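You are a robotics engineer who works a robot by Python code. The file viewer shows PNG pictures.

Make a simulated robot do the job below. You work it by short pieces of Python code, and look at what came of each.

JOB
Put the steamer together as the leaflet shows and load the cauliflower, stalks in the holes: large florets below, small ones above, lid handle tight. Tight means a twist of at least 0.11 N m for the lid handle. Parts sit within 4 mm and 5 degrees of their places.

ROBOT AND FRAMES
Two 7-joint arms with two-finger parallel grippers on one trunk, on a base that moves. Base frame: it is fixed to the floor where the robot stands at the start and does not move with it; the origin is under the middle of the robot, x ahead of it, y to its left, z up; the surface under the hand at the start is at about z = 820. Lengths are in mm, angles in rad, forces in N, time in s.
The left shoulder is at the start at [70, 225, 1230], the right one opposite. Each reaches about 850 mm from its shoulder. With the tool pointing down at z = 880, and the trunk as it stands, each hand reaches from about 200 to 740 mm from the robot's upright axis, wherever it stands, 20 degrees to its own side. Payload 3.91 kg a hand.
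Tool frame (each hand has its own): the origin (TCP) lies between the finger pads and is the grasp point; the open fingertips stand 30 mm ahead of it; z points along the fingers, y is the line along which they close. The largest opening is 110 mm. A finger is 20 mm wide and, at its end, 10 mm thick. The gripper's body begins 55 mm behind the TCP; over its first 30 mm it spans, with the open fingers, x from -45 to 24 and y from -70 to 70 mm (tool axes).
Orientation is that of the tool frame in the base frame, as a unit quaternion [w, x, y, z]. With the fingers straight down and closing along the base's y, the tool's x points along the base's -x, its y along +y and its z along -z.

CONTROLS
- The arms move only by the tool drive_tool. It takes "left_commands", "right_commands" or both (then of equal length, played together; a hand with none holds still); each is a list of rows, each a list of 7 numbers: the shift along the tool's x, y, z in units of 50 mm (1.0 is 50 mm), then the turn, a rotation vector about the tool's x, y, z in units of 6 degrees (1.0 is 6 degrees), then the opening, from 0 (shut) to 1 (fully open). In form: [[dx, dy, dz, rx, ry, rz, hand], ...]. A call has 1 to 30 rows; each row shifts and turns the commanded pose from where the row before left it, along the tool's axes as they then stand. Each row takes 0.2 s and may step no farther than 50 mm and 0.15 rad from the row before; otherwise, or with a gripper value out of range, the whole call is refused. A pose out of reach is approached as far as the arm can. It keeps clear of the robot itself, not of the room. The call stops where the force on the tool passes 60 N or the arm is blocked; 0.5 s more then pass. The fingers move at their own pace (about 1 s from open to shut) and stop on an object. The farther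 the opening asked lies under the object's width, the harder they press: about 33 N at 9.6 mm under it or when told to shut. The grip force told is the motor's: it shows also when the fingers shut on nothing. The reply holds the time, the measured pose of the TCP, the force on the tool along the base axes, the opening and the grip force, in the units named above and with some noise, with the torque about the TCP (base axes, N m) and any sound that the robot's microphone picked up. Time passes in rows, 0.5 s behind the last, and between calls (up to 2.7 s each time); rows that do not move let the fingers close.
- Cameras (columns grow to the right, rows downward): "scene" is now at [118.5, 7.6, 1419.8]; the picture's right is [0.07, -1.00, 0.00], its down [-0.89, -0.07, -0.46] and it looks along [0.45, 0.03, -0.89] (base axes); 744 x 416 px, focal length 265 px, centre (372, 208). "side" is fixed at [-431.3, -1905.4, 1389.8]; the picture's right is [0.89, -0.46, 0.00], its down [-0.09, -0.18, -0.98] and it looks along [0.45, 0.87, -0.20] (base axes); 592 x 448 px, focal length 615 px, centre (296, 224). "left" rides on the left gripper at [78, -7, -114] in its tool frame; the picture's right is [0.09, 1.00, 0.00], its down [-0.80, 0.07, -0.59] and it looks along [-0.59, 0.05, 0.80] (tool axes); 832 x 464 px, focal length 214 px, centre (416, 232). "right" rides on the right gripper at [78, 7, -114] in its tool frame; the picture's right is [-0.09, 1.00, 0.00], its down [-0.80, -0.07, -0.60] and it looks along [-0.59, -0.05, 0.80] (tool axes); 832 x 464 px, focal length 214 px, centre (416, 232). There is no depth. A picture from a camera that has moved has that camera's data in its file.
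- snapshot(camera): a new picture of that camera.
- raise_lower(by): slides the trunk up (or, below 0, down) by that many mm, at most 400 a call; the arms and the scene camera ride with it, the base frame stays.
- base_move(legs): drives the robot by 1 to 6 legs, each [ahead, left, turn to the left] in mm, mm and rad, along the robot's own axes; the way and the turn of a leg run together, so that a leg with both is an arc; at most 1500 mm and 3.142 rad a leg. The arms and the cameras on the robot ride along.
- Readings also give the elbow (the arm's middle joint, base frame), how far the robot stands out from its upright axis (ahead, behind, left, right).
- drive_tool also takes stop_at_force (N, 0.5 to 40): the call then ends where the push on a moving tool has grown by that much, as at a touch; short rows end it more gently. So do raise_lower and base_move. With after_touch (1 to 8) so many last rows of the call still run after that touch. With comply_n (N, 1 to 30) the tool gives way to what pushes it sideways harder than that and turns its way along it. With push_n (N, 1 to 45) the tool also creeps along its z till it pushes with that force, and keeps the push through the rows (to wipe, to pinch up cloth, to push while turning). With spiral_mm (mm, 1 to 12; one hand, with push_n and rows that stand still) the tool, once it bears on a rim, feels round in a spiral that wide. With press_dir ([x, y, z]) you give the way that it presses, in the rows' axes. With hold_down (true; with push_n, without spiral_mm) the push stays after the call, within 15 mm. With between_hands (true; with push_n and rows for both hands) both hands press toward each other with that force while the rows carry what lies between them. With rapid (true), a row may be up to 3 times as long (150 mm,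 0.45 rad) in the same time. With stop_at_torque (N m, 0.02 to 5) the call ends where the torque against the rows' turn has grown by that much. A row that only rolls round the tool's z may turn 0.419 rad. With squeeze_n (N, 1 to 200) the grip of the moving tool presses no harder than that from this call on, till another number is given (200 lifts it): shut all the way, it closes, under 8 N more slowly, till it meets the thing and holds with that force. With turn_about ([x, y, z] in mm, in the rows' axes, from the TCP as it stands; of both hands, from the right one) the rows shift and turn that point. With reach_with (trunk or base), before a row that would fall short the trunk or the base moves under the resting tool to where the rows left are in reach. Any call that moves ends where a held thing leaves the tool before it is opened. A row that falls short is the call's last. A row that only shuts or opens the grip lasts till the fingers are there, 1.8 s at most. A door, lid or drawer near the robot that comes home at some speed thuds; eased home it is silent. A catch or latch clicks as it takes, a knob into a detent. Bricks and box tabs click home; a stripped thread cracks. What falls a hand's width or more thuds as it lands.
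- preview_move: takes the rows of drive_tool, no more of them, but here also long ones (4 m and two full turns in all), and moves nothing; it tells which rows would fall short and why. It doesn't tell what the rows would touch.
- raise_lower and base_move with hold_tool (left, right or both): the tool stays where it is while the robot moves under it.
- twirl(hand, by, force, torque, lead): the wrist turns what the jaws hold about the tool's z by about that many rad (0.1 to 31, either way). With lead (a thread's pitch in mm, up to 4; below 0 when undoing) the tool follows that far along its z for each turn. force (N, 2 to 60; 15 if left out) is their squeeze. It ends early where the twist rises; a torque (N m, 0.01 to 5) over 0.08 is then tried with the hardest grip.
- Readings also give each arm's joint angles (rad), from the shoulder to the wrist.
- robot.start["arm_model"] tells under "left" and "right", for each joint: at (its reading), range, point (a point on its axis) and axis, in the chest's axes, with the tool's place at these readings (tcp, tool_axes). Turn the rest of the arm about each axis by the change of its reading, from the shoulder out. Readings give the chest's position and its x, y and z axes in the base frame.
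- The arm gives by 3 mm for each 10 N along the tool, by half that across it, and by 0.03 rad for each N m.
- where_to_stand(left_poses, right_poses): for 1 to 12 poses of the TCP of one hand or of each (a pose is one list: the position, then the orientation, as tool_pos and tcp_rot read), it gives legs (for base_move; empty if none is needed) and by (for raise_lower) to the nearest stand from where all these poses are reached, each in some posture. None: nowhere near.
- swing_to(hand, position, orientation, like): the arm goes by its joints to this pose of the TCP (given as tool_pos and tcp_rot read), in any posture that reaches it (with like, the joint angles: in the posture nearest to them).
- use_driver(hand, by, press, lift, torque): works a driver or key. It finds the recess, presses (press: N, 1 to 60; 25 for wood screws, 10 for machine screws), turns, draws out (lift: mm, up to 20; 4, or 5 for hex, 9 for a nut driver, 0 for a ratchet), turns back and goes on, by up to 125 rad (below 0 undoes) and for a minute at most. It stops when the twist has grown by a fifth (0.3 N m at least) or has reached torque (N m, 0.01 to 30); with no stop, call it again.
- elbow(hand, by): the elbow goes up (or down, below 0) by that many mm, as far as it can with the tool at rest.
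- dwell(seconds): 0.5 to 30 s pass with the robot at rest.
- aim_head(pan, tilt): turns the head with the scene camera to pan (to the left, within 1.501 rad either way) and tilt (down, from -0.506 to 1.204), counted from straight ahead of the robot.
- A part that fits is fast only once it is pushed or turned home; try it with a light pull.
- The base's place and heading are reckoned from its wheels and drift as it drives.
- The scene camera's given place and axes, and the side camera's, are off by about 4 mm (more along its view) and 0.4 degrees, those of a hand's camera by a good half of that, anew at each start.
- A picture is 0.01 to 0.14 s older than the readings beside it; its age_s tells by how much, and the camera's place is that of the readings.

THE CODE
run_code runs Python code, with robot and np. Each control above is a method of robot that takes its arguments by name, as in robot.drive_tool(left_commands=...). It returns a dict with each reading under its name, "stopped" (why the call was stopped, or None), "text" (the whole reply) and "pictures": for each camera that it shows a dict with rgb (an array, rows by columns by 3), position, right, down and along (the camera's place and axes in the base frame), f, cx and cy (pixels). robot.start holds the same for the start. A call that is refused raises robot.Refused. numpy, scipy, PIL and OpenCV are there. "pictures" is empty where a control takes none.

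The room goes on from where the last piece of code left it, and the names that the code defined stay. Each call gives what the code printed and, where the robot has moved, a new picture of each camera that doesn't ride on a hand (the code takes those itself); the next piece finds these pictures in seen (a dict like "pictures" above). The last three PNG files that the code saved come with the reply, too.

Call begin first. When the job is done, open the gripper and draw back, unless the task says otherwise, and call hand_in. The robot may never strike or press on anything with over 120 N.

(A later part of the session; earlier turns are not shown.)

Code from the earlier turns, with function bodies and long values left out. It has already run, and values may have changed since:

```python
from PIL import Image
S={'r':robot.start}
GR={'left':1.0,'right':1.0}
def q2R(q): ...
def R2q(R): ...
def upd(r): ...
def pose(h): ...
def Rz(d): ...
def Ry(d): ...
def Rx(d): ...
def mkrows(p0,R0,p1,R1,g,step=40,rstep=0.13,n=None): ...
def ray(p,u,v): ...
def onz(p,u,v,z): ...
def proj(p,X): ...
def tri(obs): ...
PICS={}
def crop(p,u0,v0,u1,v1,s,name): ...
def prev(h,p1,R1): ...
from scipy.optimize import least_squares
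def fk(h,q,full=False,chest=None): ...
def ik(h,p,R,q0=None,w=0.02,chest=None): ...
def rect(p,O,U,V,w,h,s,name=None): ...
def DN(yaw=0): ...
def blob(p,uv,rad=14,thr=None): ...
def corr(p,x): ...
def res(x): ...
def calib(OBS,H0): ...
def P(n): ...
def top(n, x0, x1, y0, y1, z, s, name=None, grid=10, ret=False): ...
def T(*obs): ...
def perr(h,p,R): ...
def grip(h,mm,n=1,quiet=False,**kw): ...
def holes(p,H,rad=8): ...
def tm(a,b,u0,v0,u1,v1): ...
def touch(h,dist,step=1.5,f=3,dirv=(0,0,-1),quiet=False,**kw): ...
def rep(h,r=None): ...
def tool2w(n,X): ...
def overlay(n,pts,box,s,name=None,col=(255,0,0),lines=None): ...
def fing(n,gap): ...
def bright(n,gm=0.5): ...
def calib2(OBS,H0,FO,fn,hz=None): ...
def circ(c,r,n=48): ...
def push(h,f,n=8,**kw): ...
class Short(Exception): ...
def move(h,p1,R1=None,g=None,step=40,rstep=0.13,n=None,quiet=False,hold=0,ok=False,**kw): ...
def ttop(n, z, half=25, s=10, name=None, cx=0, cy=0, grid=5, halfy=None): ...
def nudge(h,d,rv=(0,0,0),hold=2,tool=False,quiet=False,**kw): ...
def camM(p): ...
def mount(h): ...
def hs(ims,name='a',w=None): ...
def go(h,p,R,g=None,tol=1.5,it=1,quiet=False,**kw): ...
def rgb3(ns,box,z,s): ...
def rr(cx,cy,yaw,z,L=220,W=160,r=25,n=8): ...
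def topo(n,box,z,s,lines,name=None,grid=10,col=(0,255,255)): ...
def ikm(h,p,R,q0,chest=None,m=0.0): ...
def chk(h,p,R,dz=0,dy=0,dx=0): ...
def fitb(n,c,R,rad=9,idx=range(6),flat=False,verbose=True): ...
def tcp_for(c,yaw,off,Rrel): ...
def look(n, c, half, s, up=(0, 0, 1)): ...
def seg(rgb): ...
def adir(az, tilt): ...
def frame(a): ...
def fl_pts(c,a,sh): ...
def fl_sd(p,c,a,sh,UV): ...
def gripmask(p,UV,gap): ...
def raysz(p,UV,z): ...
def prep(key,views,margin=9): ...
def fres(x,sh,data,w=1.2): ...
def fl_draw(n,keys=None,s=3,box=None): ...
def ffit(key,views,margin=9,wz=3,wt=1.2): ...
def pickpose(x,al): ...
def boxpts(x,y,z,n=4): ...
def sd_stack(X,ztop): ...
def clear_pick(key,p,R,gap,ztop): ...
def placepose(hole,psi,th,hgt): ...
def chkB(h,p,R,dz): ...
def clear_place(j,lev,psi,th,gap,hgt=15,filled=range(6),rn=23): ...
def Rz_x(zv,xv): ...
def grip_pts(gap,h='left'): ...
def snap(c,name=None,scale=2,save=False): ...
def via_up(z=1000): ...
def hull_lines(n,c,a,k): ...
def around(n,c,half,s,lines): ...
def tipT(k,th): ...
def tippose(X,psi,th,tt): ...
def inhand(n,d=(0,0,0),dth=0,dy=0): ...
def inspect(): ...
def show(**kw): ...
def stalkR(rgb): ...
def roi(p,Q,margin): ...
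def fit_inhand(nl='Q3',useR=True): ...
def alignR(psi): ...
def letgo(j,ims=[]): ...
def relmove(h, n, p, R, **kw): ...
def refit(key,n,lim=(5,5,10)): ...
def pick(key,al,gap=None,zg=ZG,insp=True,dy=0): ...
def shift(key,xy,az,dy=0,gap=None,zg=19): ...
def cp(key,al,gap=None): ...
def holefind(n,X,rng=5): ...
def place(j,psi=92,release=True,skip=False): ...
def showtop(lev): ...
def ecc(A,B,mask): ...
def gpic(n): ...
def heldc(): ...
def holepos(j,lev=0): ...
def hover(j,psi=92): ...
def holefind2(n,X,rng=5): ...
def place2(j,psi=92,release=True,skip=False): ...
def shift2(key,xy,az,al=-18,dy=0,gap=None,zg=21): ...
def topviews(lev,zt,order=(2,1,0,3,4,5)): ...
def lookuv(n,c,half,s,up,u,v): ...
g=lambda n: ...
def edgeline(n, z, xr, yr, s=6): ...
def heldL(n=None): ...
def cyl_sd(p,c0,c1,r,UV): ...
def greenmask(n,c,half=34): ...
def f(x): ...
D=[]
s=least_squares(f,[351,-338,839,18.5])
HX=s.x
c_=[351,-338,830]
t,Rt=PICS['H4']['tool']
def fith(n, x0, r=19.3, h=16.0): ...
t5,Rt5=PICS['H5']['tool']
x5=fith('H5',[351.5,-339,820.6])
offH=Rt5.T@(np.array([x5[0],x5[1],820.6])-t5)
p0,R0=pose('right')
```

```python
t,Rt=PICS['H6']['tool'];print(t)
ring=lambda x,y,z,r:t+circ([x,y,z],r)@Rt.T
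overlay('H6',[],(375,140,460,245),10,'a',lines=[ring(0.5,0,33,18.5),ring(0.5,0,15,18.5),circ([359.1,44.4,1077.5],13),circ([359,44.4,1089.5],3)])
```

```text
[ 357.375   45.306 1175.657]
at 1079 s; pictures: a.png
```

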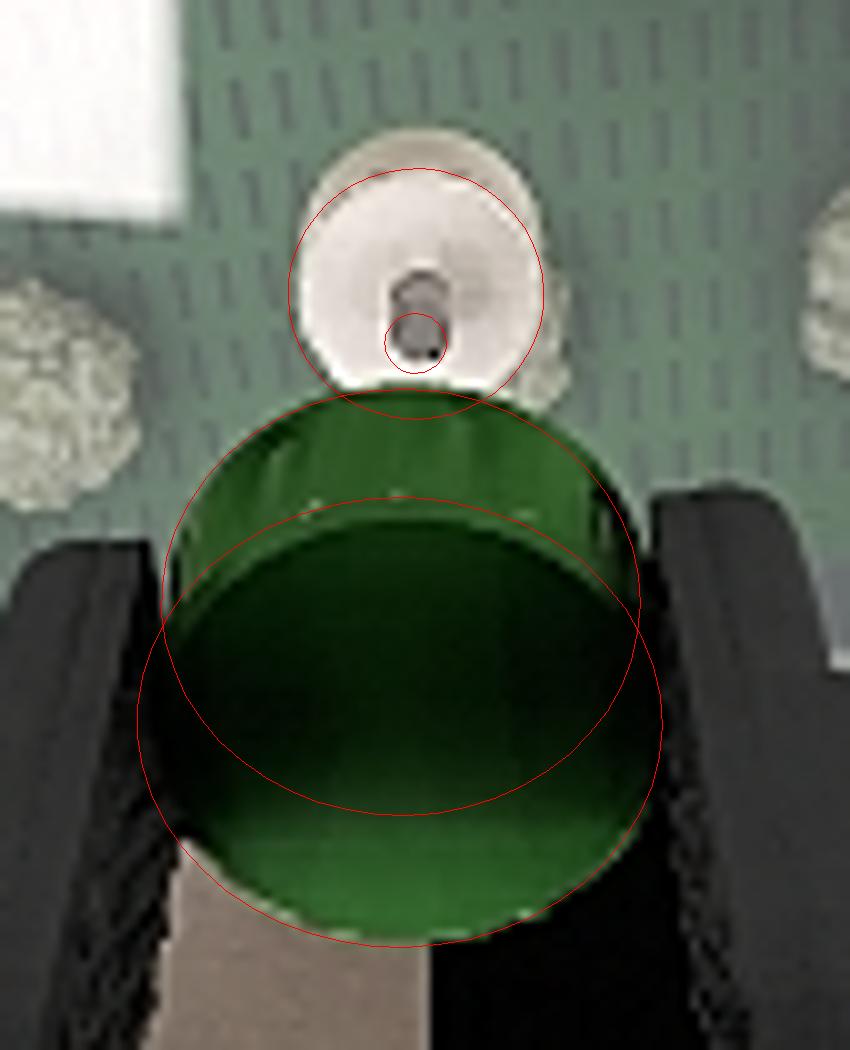

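```python
def meanpose(h,n=4):
    ps=[]
    for i in range(n):
        snap(h,'_m');ps.append(PICS['_m']['tool'][0])
    return np.mean(ps,0),np.std(ps,0)
go('right',[358.7,44.3,1132],DN(0),step=10,quiet=True)
m,sd_=meanpose('right');print(m,sd_)
e=np.array([358.7,44.3])-m[:2]
nudge('right',[0.8*e[0],0.8*e[1],-3],hold=3,quiet=True);print(meanpose('right'))
r=touch('right',20,step=0.7,f=3);print(meanpose('right'))
snap('side','sd');Image.fromarray(look('sd',[359,44,1090],(70,50),7)).save('a.png')
```

```text
[ 359.302   44.037 1130.97 ] [0. 0. 0.]
(array([ 359.914,   46.147, 1129.237]), array([0., 0., 0.]))
R t 1087.2 p [ 358.1   45.2 1115.4] z [-0.    -0.002 -1.   ] yaw -0.1 F [-1.4, 0.2, -1.0] T [0.09, 0.04, -0.02] gap 36.0 gf 32.9
    >> stopped in row 24 (right hand): the force on the tool changed by as much as was asked; the commanded pose now lies on the row's line, as far along as the tool got
(array([ 359.166,   44.231, 1114.518]), array([0., 0., 0.]))
at 1087 s; pictures: scene, side, a.png
```

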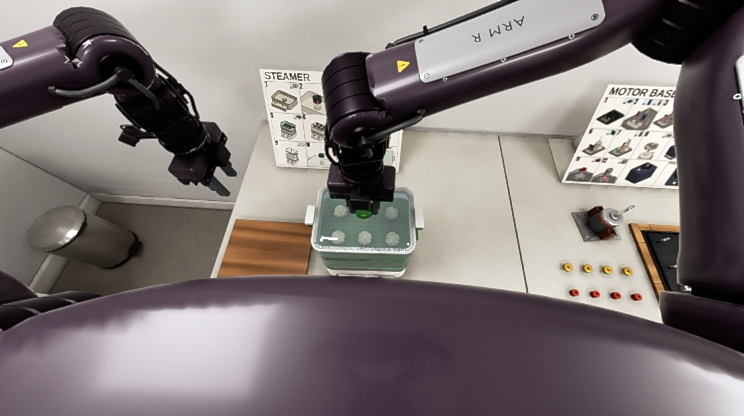

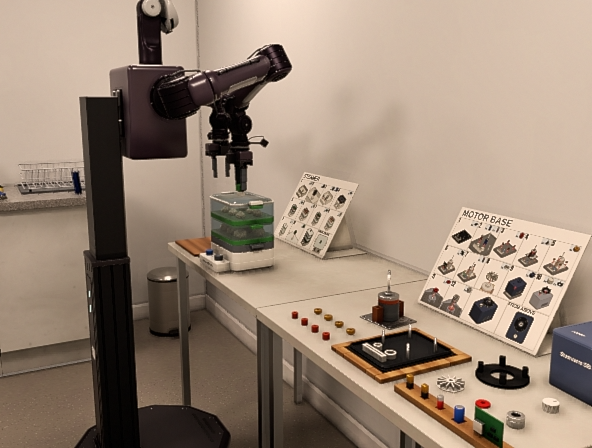

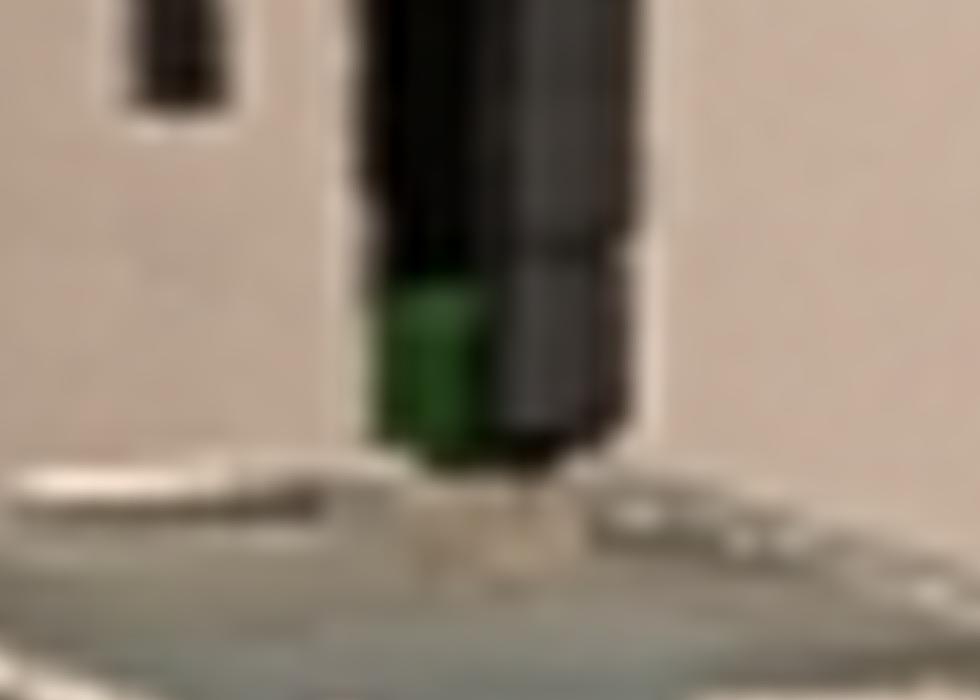

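```python
def roll(ang,step=0.15,hold=0,dz=0.0,**kw):
    n=int(np.ceil(abs(ang)/step));a=ang/n
    rows=[[0,0,dz/n/50,0,0,float(a/np.radians(6)),GR['right']]]*n+[[0,0,0,0,0,0,GR['right']]]*hold
    r=upd(robot.drive_tool(right_commands=rows,**kw));rep('right');return r
r=push('right',4,n=6)
r=roll(1.1,hold=3,push_n=4,stop_at_torque=0.1)
r=roll(1.1,hold=3,push_n=4,stop_at_torque=0.1)
print(r['right_joint angles'])
```

```text
R t 1088.6 p [ 357.9   44.8 1115.3] z [-0.    -0.002 -1.   ] yaw -0.2 F [0.82, 1.02, 3.79] T [0.14, 0.06, 0.0] gap 36.0 gf 32.8
R t 1091.1 p [ 357.9   43.4 1115.4] z [-0.002 -0.003 -1.   ] yaw -63.1 F [-0.98, -0.89, 3.9] T [0.02, -0.04, 0.03] gap 36.0 gf 32.5
R t 1093.5 p [ 357.9   43.7 1115.3] z [-0.002 -0.001 -1.   ] yaw -126.0 F [-0.83, -0.85, 3.16] T [0.0, 0.0, 0.01] gap 36.0 gf 32.9
[1.663, 0.119, -1.702, 1.838, -1.429, 0.054, 2.346]
at 1094 s; pictures: scene, side
```

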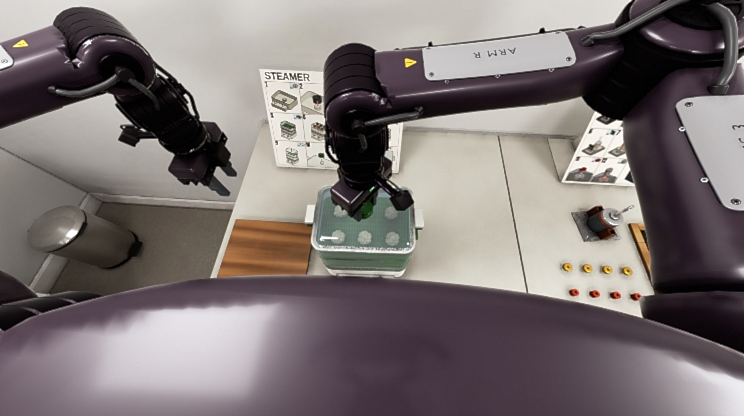

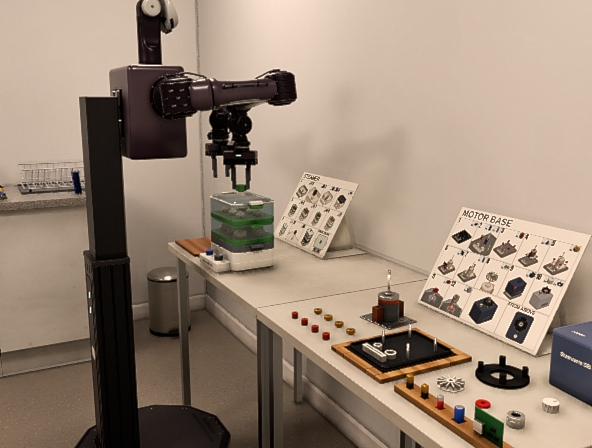

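```python
def yawR():
    p,R=pose('right');return np.degrees(np.arctan2(R[0,1],-R[1,1]))
TURN=[2.2]
def rewind(y1=115):
    nudge('right',[0,0,0.8],hold=0,quiet=True)
    grip('right',48,n=1,quiet=True)
    a=np.radians(y1-yawR());n=int(np.ceil(a/0.3))
    r=upd(robot.drive_tool(right_commands=[[0,0,0,0,0,float(-a/n/np.radians(6)),GR['right']]]*n+[[0,0,0,0,0,0,GR['right']]]*2));rep('right')
    snap('right','W%d'%len(TURN))
def regrip():
    grip('right',0,n=3,squeeze_n=200)
rewind()
t,Rt=PICS['W1']['tool']
ring=lambda x,y,z,r:t+circ([x,y,z],r)@Rt.T
overlay('W1',[],(370,160,465,250),9,'a',lines=[ring(0.5,0,33,18.5),ring(0.5,0,15,18.5)])
```

```text
R t 1098.9 p [ 358.5   44.2 1112.7] z [-0.003 -0.005 -1.   ] yaw 115.2 F [0.26, 0.34, 0.12] T [0.0, 0.02, 0.0] gap 47.9 gf 0.2
at 1099 s; pictures: scene, side, a.png
```

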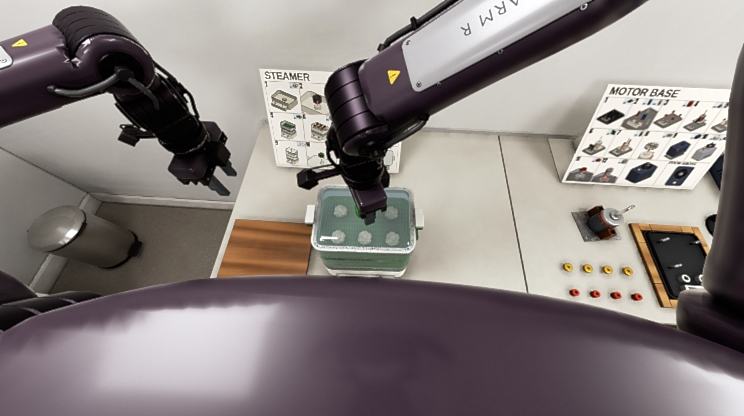

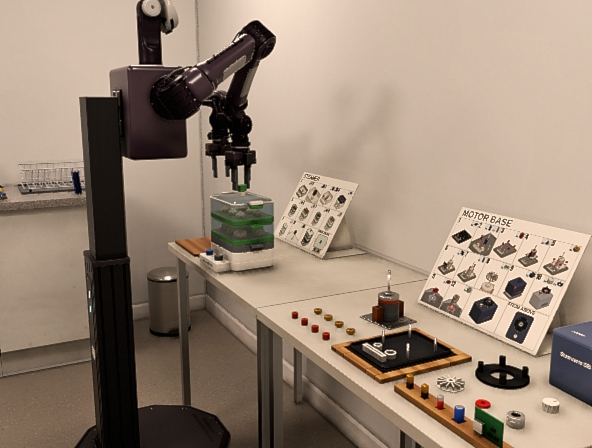

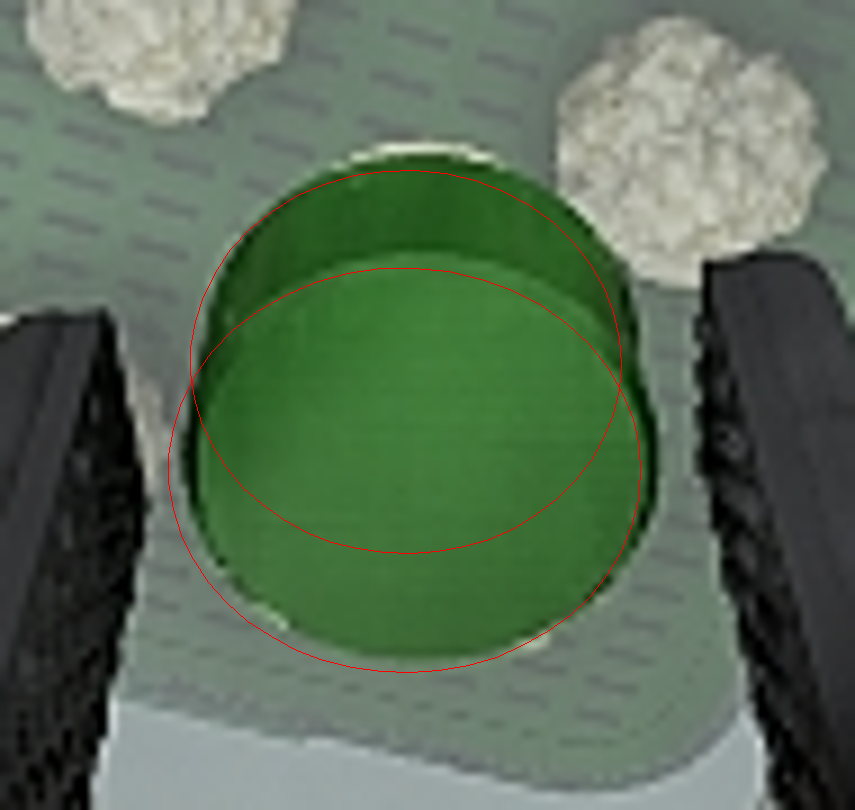

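```python
nudge('right',[1.0,0.8,0],tool=True,hold=1,quiet=True)
regrip()
for i in range(3):
    y0=yawR();r=roll(1.38,hold=2,push_n=4,stop_at_torque=0.09)
    TURN.append(np.radians(y0-yawR()))
    if r['stopped']: break
print(sum(TURN))
```

```text
R t 1100.6 p [ 358.4   44.5 1112.9] z [-0.003 -0.001 -1.   ] yaw 115.0 F [-0.4, -0.07, 0.77] T [-0.01, -0.02, -0.04] gap 36.2 gf 33.0
R t 1103.2 p [ 358.9   44.1 1113. ] z [-0.001  0.002 -1.   ] yaw 36.0 F [-0.67, -0.4, 3.38] T [-0.01, 0.0, 0.0] gap 36.2 gf 33.3
R t 1105.8 p [ 358.8   43.8 1112.8] z [-0.     0.004 -1.   ] yaw -43.2 F [-1.56, -0.72, 3.82] T [0.0, -0.01, 0.02] gap 36.2 gf 33.2
R t 1108.4 p [ 358.4   43.8 1112.6] z [ 0.001 -0.002 -1.   ] yaw -122.4 F [-0.52, -0.89, 4.53] T [0.03, -0.06, -0.01] gap 36.2 gf 33.3
6.342769102330126
at 1108 s; pictures: scene, side
```

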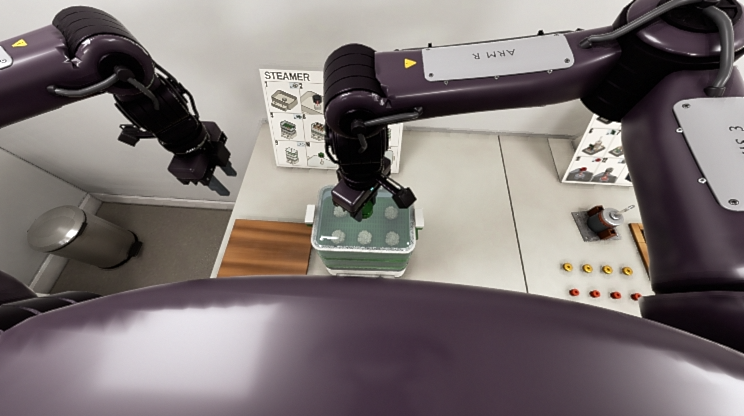

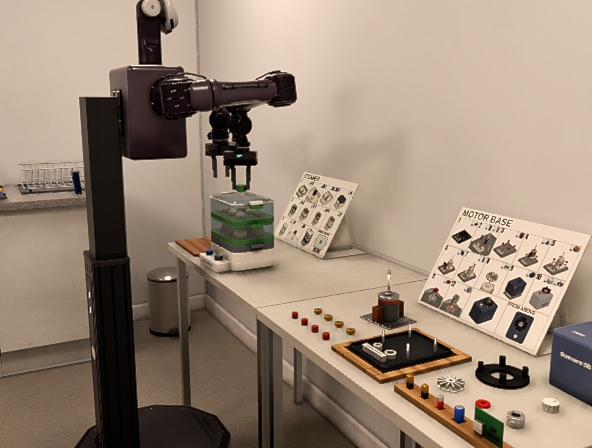

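```python
def cycle():
    nudge('right',[0,0,0.6],hold=0,quiet=True);rewind();regrip()
    for i in range(3):
        y0=yawR();r=roll(1.38,hold=2,push_n=4,stop_at_torque=0.09)
        TURN.append(np.radians(y0-yawR()))
        if r['stopped']: return True
    return False
for k in range(2):
    st=cycle();print('turned',sum(TURN))
    if st: break
```

```text
R t 1114.3 p [ 358.6   45.7 1110.9] z [-0.002  0.001 -1.   ] yaw 115.2 F [-0.15, -0.02, 0.05] T [-0.01, 0.0, -0.02] gap 48.0 gf 0.2
R t 1115.4 p [ 358.5   45.5 1112.6] z [-0.002 -0.003 -1.   ] yaw 115.3 F [-0.36, -0.34, 0.86] T [-0.02, 0.0, -0.02] gap 37.0 gf 33.0
R t 1118.0 p [ 358.5   45.9 1112.3] z [-0.003  0.001 -1.   ] yaw 35.7 F [-1.02, -0.96, 3.14] T [-0.01, 0.02, 0.01] gap 37.0 gf 33.1
R t 1120.6 p [ 358.6   46.1 1112. ] z [ 0.001  0.002 -1.   ] yaw -43.2 F [-1.15, -0.12, 3.94] T [0.01, 0.02, 0.03] gap 37.0 gf 32.8
R t 1123.5 p [ 358.8   46.3 1111.8] z [ 0.004 -0.003 -1.   ] yaw -122.3 F [-0.53, -0.36, 3.6] T [0.01, 0.01, 0.0] gap 37.0 gf 32.4
turned 10.489304535220835
R t 1129.2 p [ 358.3   46.7 1111. ] z [-0.004  0.    -1.   ] yaw 115.2 F [0.22, 0.23, 0.13] T [0.0, 0.0, -0.01] gap 48.2 gf 0.1
R t 1130.3 p [ 360.1   45.5 1112.4] z [-0.001 -0.002 -1.   ] yaw 115.2 F [-0.02, -0.34, -0.17] T [0.0, -0.01, -0.04] gap 36.1 gf 32.8
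R t 1133.0 p [ 358.4   44.1 1111.9] z [-0.005  0.003 -1.   ] yaw 35.7 F [-0.91, -0.99, 3.56] T [0.03, -0.03, 0.02] gap 36.1 gf 33.2
R t 1135.6 p [ 358.5   44.5 1111.7] z [ 0.001  0.004 -1.   ] yaw -43.1 F [-1.04, 1.45, 3.85] T [0.01, 0.0, 0.05] gap 36.1 gf 33.1
R t 1138.2 p [ 359.5   45.  1111. ] z [ 0.004  0.    -1.   ] yaw -122.4 F [1.27, -0.85, 4.12] T [0.01, -0.02, 0.04] gap 36.1 gf 33.6
turned 14.634839272545179
at 1138 s; pictures: scene, side
```

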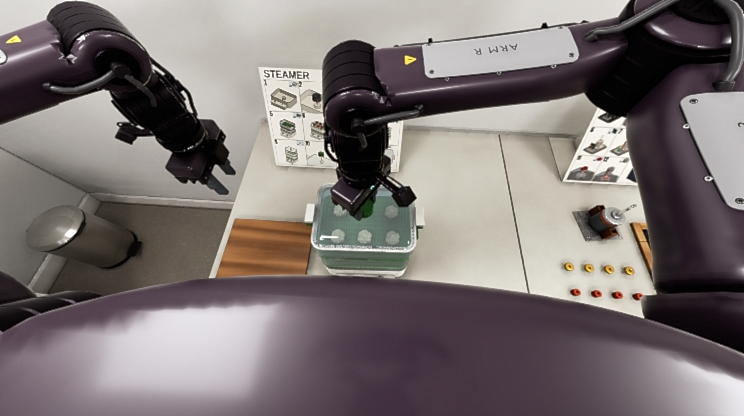

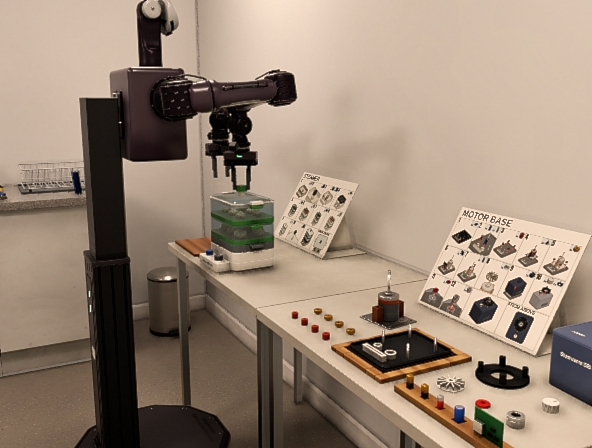

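```python
for k in range(3):
    st=cycle();print('turned',sum(TURN))
    if st: break
snap('side','sd');Image.fromarray(look('sd',[359,44,1090],(70,50),7)).save('a.png')
```

```text
R t 1143.7 p [ 357.4   45.6 1110. ] z [-0.002  0.004 -1.   ] yaw 115.1 F [-0.22, 0.2, -0.73] T [0.0, 0.0, 0.01] gap 47.9 gf 0.0
R t 1145.1 p [ 357.4   45.6 1110.1] z [-0.003  0.002 -1.   ] yaw 115.1 F [-0.05, -0.13, 0.02] T [-0.02, 0.05, 0.02] gap 35.8 gf 33.0
R t 1147.7 p [ 357.5   45.7 1109.8] z [-0.001  0.004 -1.   ] yaw 35.9 F [-0.62, -0.35, 3.9] T [0.03, -0.03, 0.04] gap 35.8 gf 33.3
R t 1150.3 p [ 357.8   45.6 1109.6] z [ 0.003  0.001 -1.   ] yaw -43.2 F [-0.6, -0.55, 4.02] T [-0.01, 0.0, 0.01] gap 35.8 gf 33.0
R t 1152.9 p [ 358.1   45.4 1110.3] z [ 0.001 -0.006 -1.   ] yaw -122.8 F [-0.63, -0.12, 4.33] T [0.09, -0.02, 0.03] gap 35.8 gf 32.7
turned 18.78586009837769
R t 1158.2 p [ 358.6   43.6 1111.2] z [-0.001 -0.002 -1.   ] yaw 115.3 F [0.07, -0.45, -0.12] T [0.0, -0.04, 0.05] gap 48.0 gf 0.1
R t 1159.8 p [ 358.7   43.9 1110.9] z [-0.003 -0.001 -1.   ] yaw 114.7 F [-0.16, 0.09, 0.05] T [0.04, -0.03, 0.01] gap 36.9 gf 33.3
R t 1162.4 p [ 358.5   43.7 1110.7] z [-0.003  0.003 -1.   ] yaw 35.6 F [-0.79, -0.61, 4.65] T [0.04, -0.02, 0.03] gap 36.9 gf 32.9
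R t 1165.0 p [ 359.    44.7 1110.7] z [ 0.001  0.004 -1.   ] yaw -43.4 F [0.28, -0.35, 5.23] T [0.02, 0.0, 0.02] gap 36.9 gf 32.9
R t 1167.7 p [ 358.9   44.9 1110.5] z [ 0.001 -0.002 -1.   ] yaw -122.4 F [0.02, -0.52, 3.55] T [-0.02, -0.16, -0.01] gap 36.9 gf 32.6
turned 22.924179858120013
R t 1173.2 p [ 358.8   44.7 1109.8] z [-0.003 -0.005 -1.   ] yaw 115.3 F [-0.31, -0.24, -0.34] T [0.0, -0.02, -0.01] gap 47.8 gf 0.0
R t 1174.4 p [ 359.2   44.4 1110. ] z [-0.003 -0.001 -1.   ] yaw 115.3 F [0.5, 0.24, 1.06] T [-0.1, 0.01, 0.03] gap 37.1 gf 33.4
R t 1177.0 p [ 357.9   44.1 1109.9] z [-0.001  0.002 -1.   ] yaw 36.1 F [-0.95, -1.0, 4.36] T [0.0, -0.05, -0.01] gap 37.1 gf 33.0
R t 1178.7 p [ 357.4   44.1 1109.8] z [ 0.     0.002 -1.   ] yaw -0.2 F [-0.8, 0.6, 0.5] T [0.06, 0.03, -0.15] gap 37.1 gf 33.4
    >> stopped in row 6 (right hand): the torque grew by the amount asked; the commanded pose is now the measured one
turned 24.940916149379415
at 1179 s; pictures: scene, side, a.png
```

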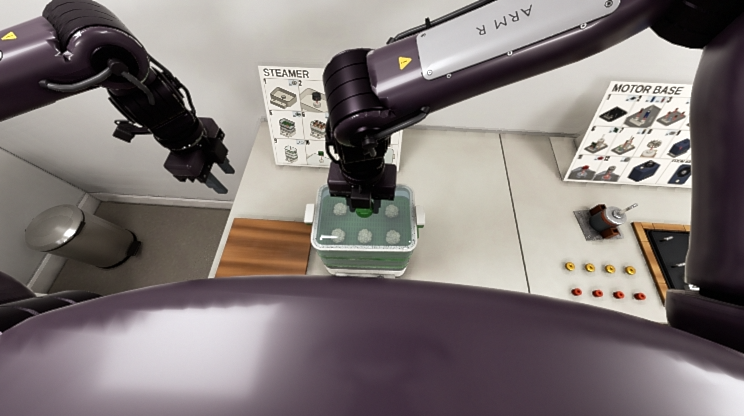

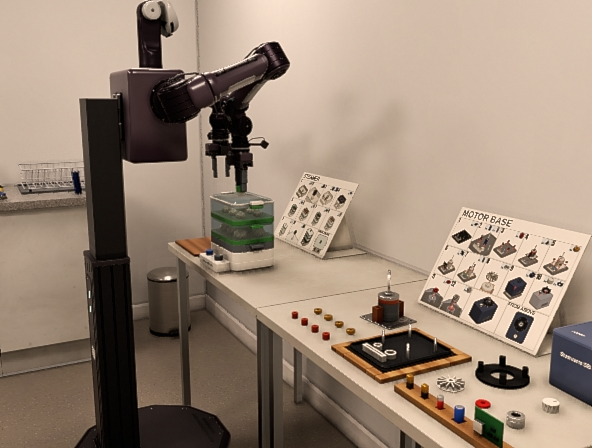

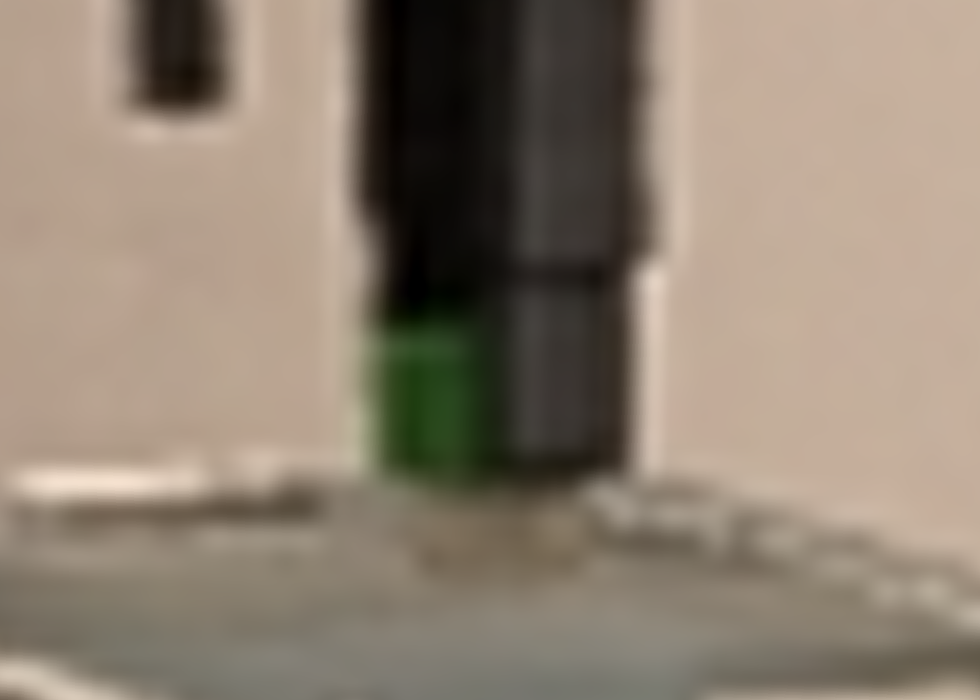

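```python
def tq(n=6):
    T_=[];F_=[]
    for i in range(n):
        r=upd(robot.drive_tool(right_commands=[[0,0,0,0,0,0,GR['right']]]));T_.append(r['right_torque']);F_.append(r['right_wrist_force'])
    print('yaw %.2f'%yawR(),'T',np.mean(T_,0).round(3),'sd',np.std(T_,0)[2].round(3),'F',np.mean(F_,0).round(1));return np.mean(T_,0)[2]
tq(4)
snap('right','H7',save=True)
print(edgeline('H7',1051,(425,455),(-20,110)),edgeline('S1',1051,(425,455),(-20,110)),edgeline('H6',1051,(425,455),(-20,110)))
snap('scene','s');Image.fromarray(PICS['s']['rgb'][170:290,280:450]).resize((1020,720),Image.BICUBIC).save('a.png')
```

```text
yaw -0.23 T [ 0.022  0.025 -0.148] sd 0.04 F [-0.7 -1.2  0.2]
(np.float64(437.313876520361), np.float64(2.1941067013232507), np.float64(1.1037575013659024)) (np.float64(437.24170518411046), np.float64(2.2290412165406037), np.float64(0.5562987786348552)) (np.float64(437.9298381651334), np.float64(2.150169330121045), np.float64(0.6963138314273808))
at 1180 s; pictures: scene, side, H7.png, a.png
```

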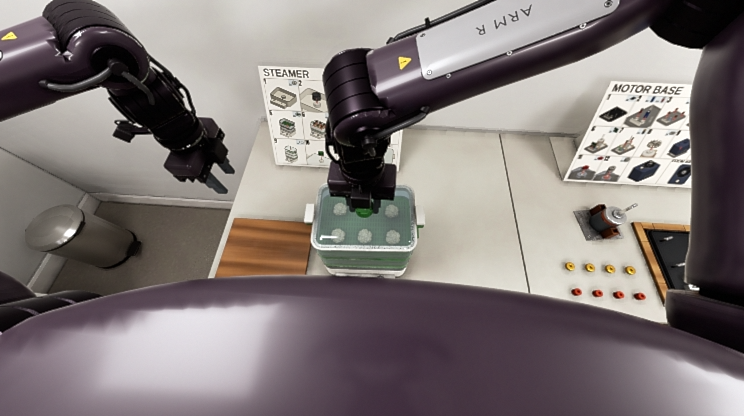

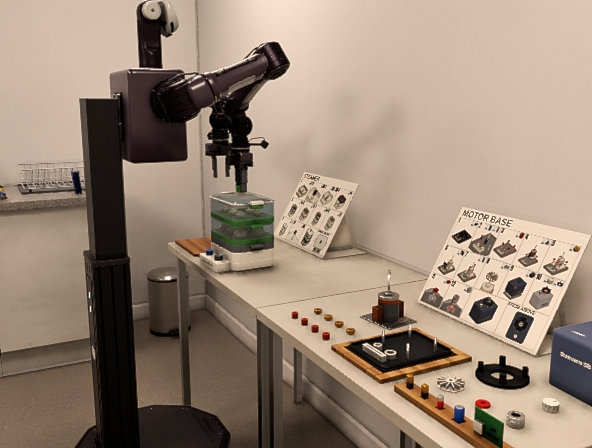

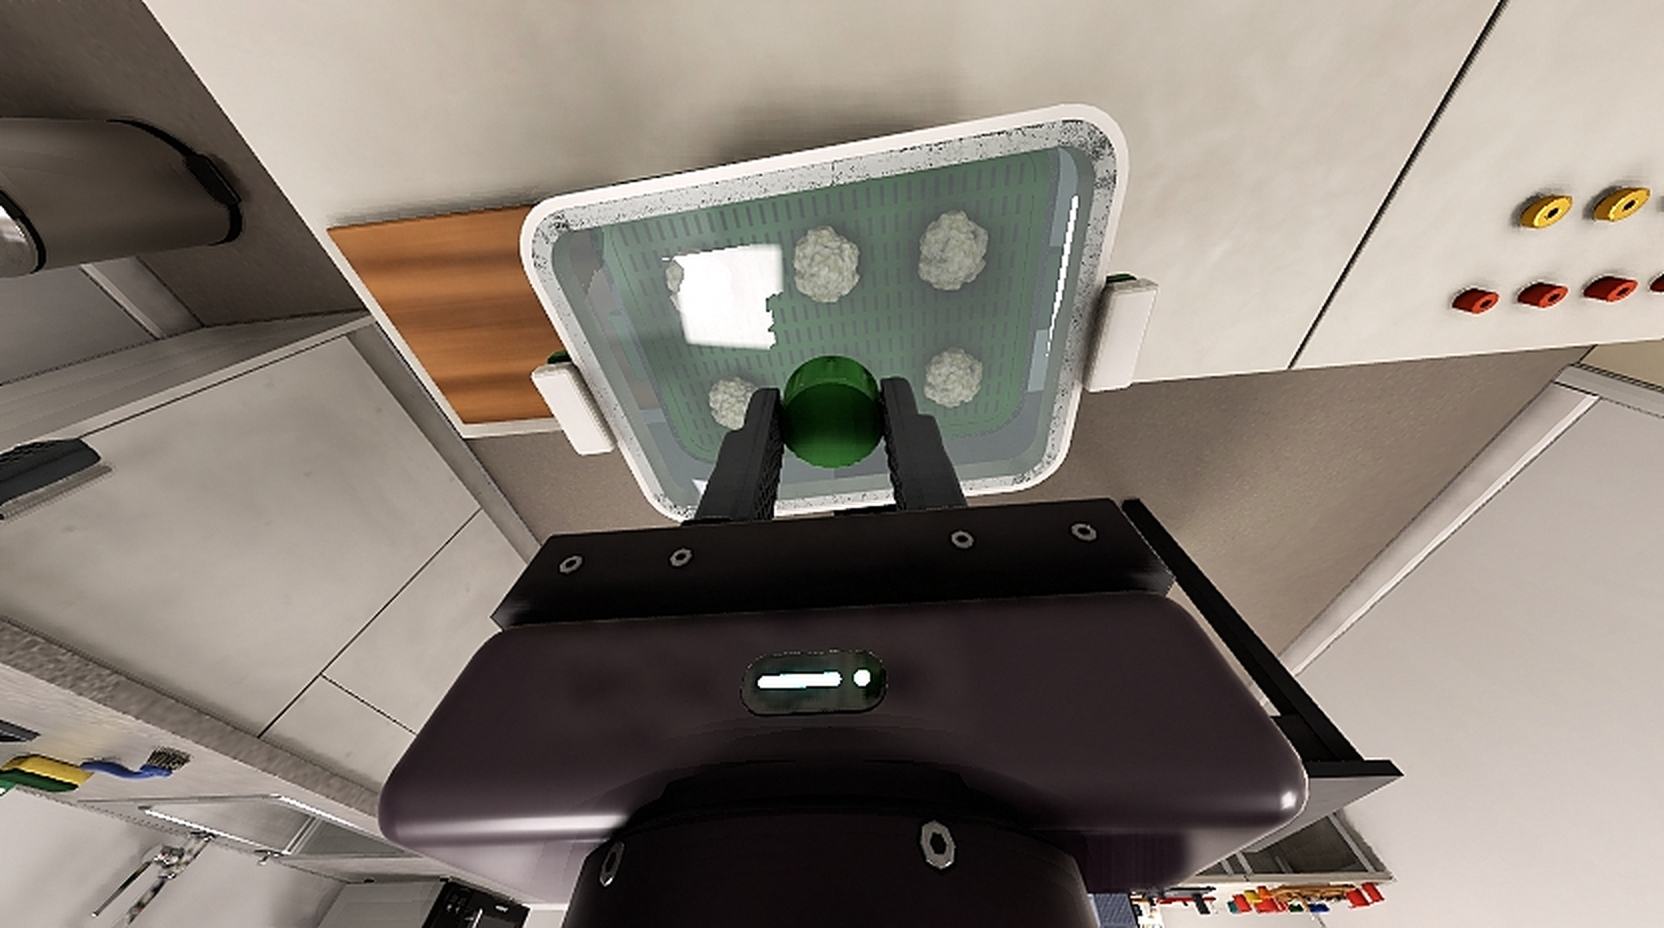

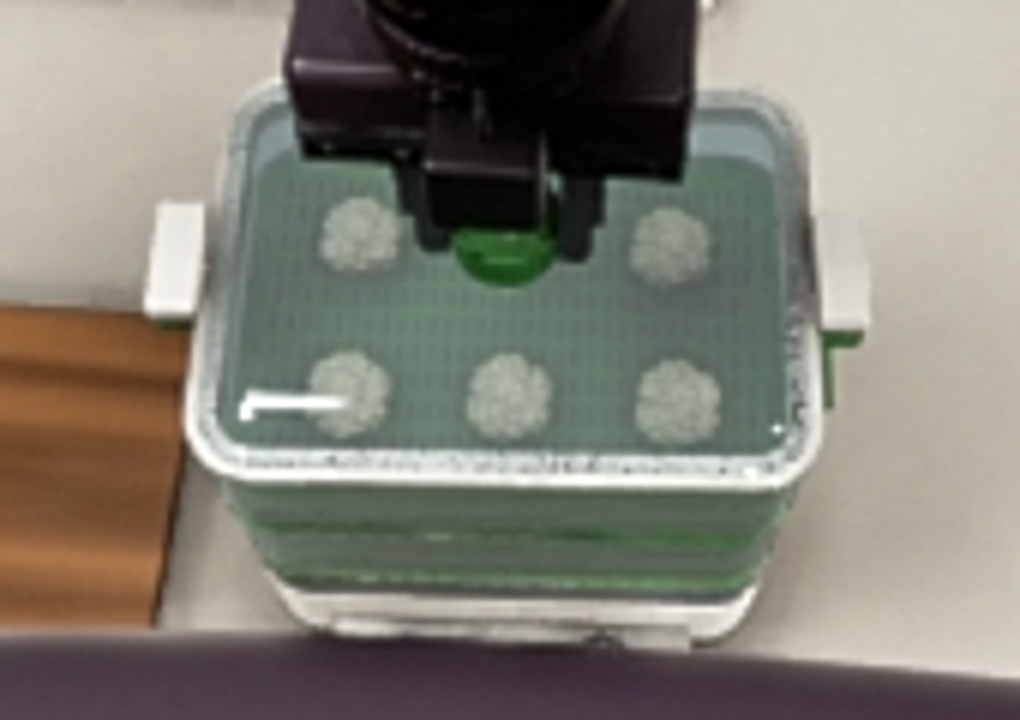

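```python
nudge('right',[0,0,-1.5],hold=1,quiet=True)
for i in range(24):
    r=upd(robot.drive_tool(right_commands=[[0,0,0,0,0,0.5/6,GR['right']]]+[[0,0,0,0,0,0,GR['right']]]))
    if 'heard' in r['text'] or 'sound' in r['text']: rep('right');break
    tz=tq(3)
    if tz>0.17: break
```

```text
yaw -0.11 T [-0.007  0.003 -0.05 ] sd 0.022 F [-1.6  0.3  3.6]
yaw -0.57 T [-0.047  0.003  0.013] sd 0.021 F [-2.5 -0.7  4.4]
yaw -1.15 T [0.007 0.01  0.123] sd 0.025 F [ 0.3 -1.1  4.1]
yaw -1.60 T [-0.027  0.017  0.12 ] sd 0.0 F [ 1.  -1.2  3.9]
yaw -1.83 T [-0.013  0.003  0.15 ] sd 0.022 F [-1.3  0.4  3.9]
yaw -2.64 T [-0.037  0.003  0.167] sd 0.005 F [-0.8  0.5  4. ]
yaw -3.32 T [-0.003 -0.003  0.177] sd 0.025 F [-1.3 -1.3  4.7]
at 1190 s; pictures: scene, side
```

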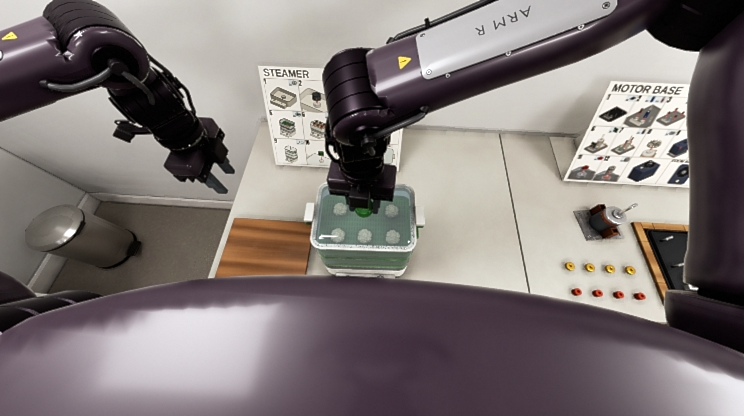

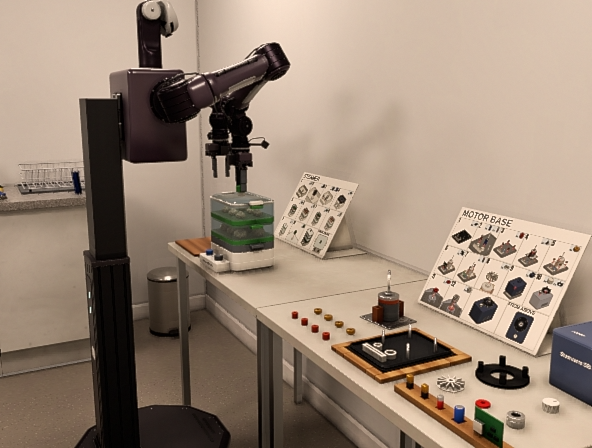

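```python
tq(10)
snap('right','H8');print(edgeline('H8',1051,(425,455),(-20,110)))
grip('right',60,n=2)
tq(6)
p0,R0=pose('right')
move('right',p0+[0,0,35],R0,step=9,hold=2,quiet=True)
snap('right','H9',save=True);print(edgeline('H9',1051,(425,455),(-20,110)))
```

```text
yaw -3.32 T [-0.013 -0.019  0.159] sd 0.023 F [-1.  -1.1  4.5]
(np.float64(439.4589246474453), np.float64(2.021752916861158), np.float64(0.0643548921204996))
R t 1194.7 p [ 358.9   44.3 1110. ] z [-0.002  0.    -1.   ] yaw -3.2 F [-0.18, -0.34, -0.03] T [0.03, -0.03, 0.0] gap 59.8 gf 0.2
yaw -3.21 T [-0.005 -0.013 -0.012] sd 0.03 F [-0.1 -0.4 -0. ]
(np.float64(439.9701218124918), np.float64(2.0808434336526327), np.float64(0.4774456854748113))
at 1198 s; pictures: scene, side, H9.png
```

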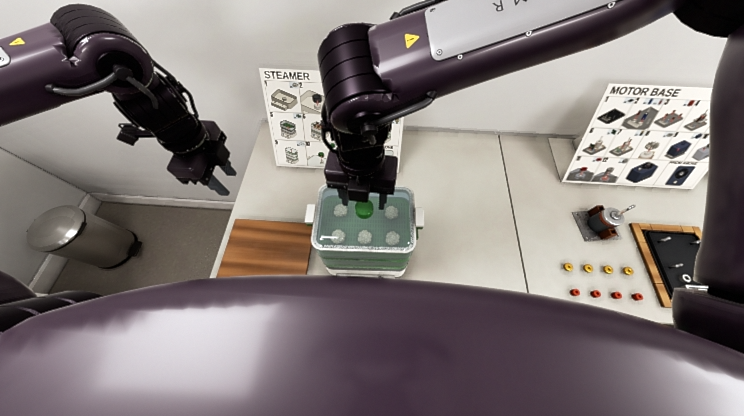

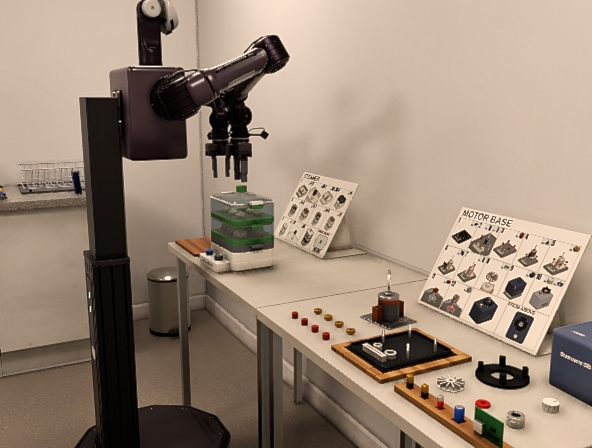

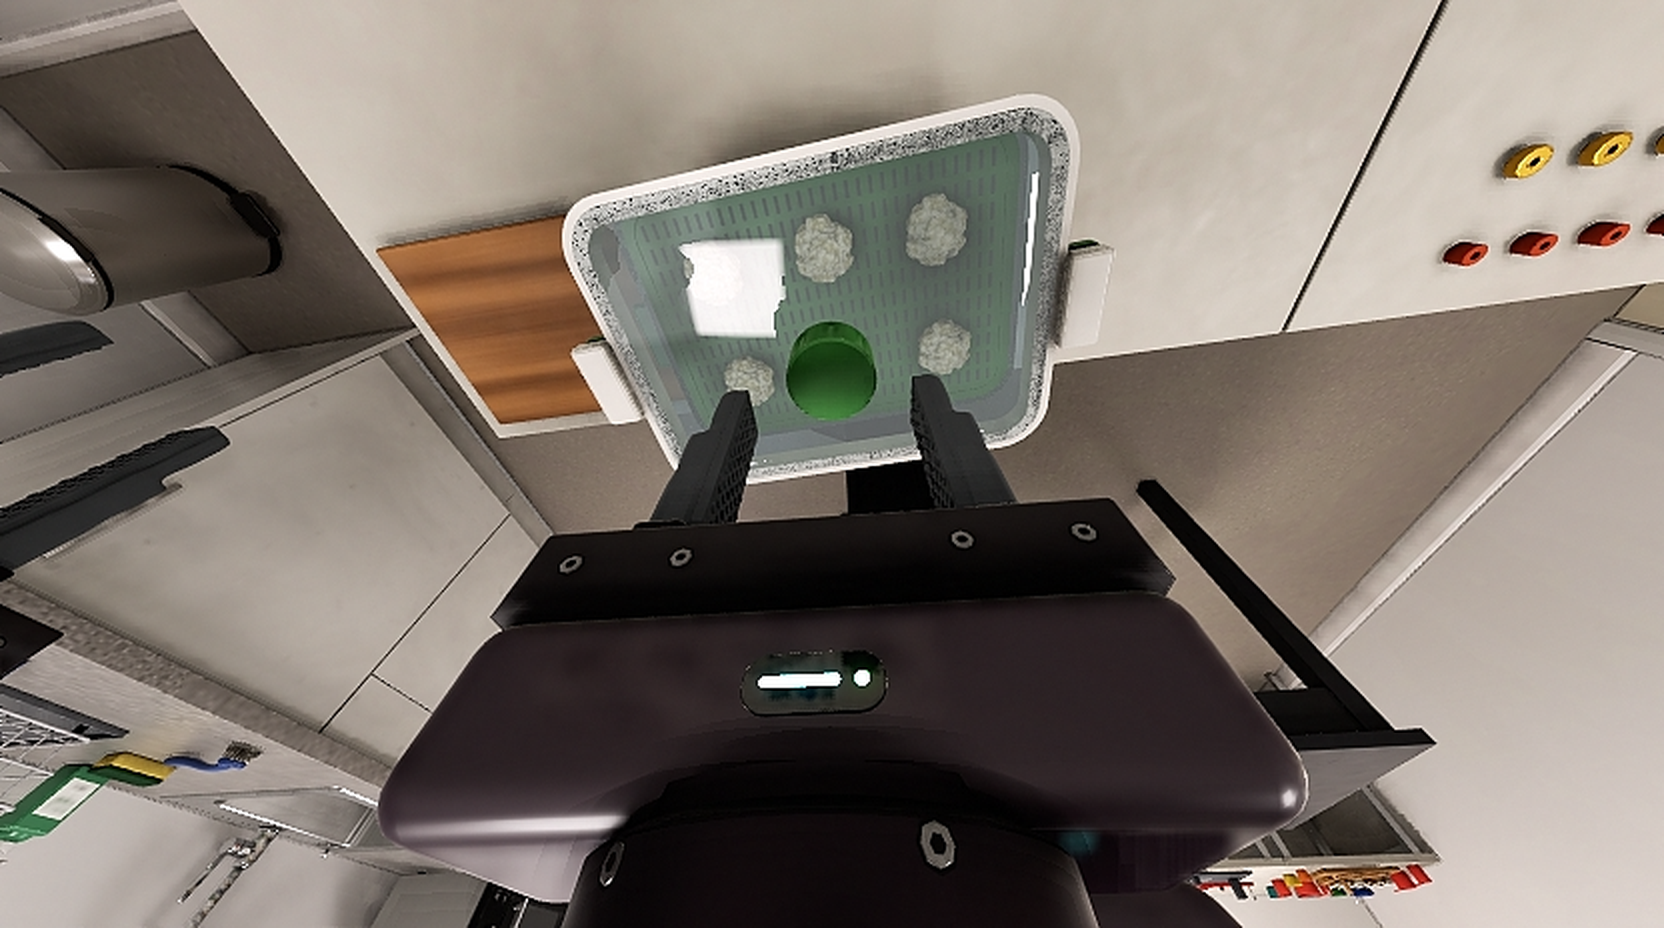

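```python
move('right',[359,-190,1160],DN(30),quiet=True,g=1.0)
RV=DN(90)@Ry(78);print(RV.round(2),chkB('right',[359,-175,1005],RV,150))
move('right',[359,-200,1080],DN(90)@Ry(35),quiet=True)
move('right',[359,-175,1010],RV,hold=3)
snap('right','F1')
Image.fromarray(PICS['F1']['rgb'][0:260,250:590]).resize((340*4,260*4),Image.BICUBIC).save('a.png')
```

```text
[[ 0.    1.    0.  ]
 [ 0.21 -0.    0.98]
 [ 0.98  0.   -0.21]] e0 m0.53 j7
R t 1204.5 p [ 359.3 -176.8 1008.6] z [-0.005  0.979 -0.206] yaw 90.3 F [0.49, -0.08, 0.22] T [0.0, 0.02, 0.04] gap 110.0 gf 0.0
at 1205 s; pictures: scene, side, a.png
```

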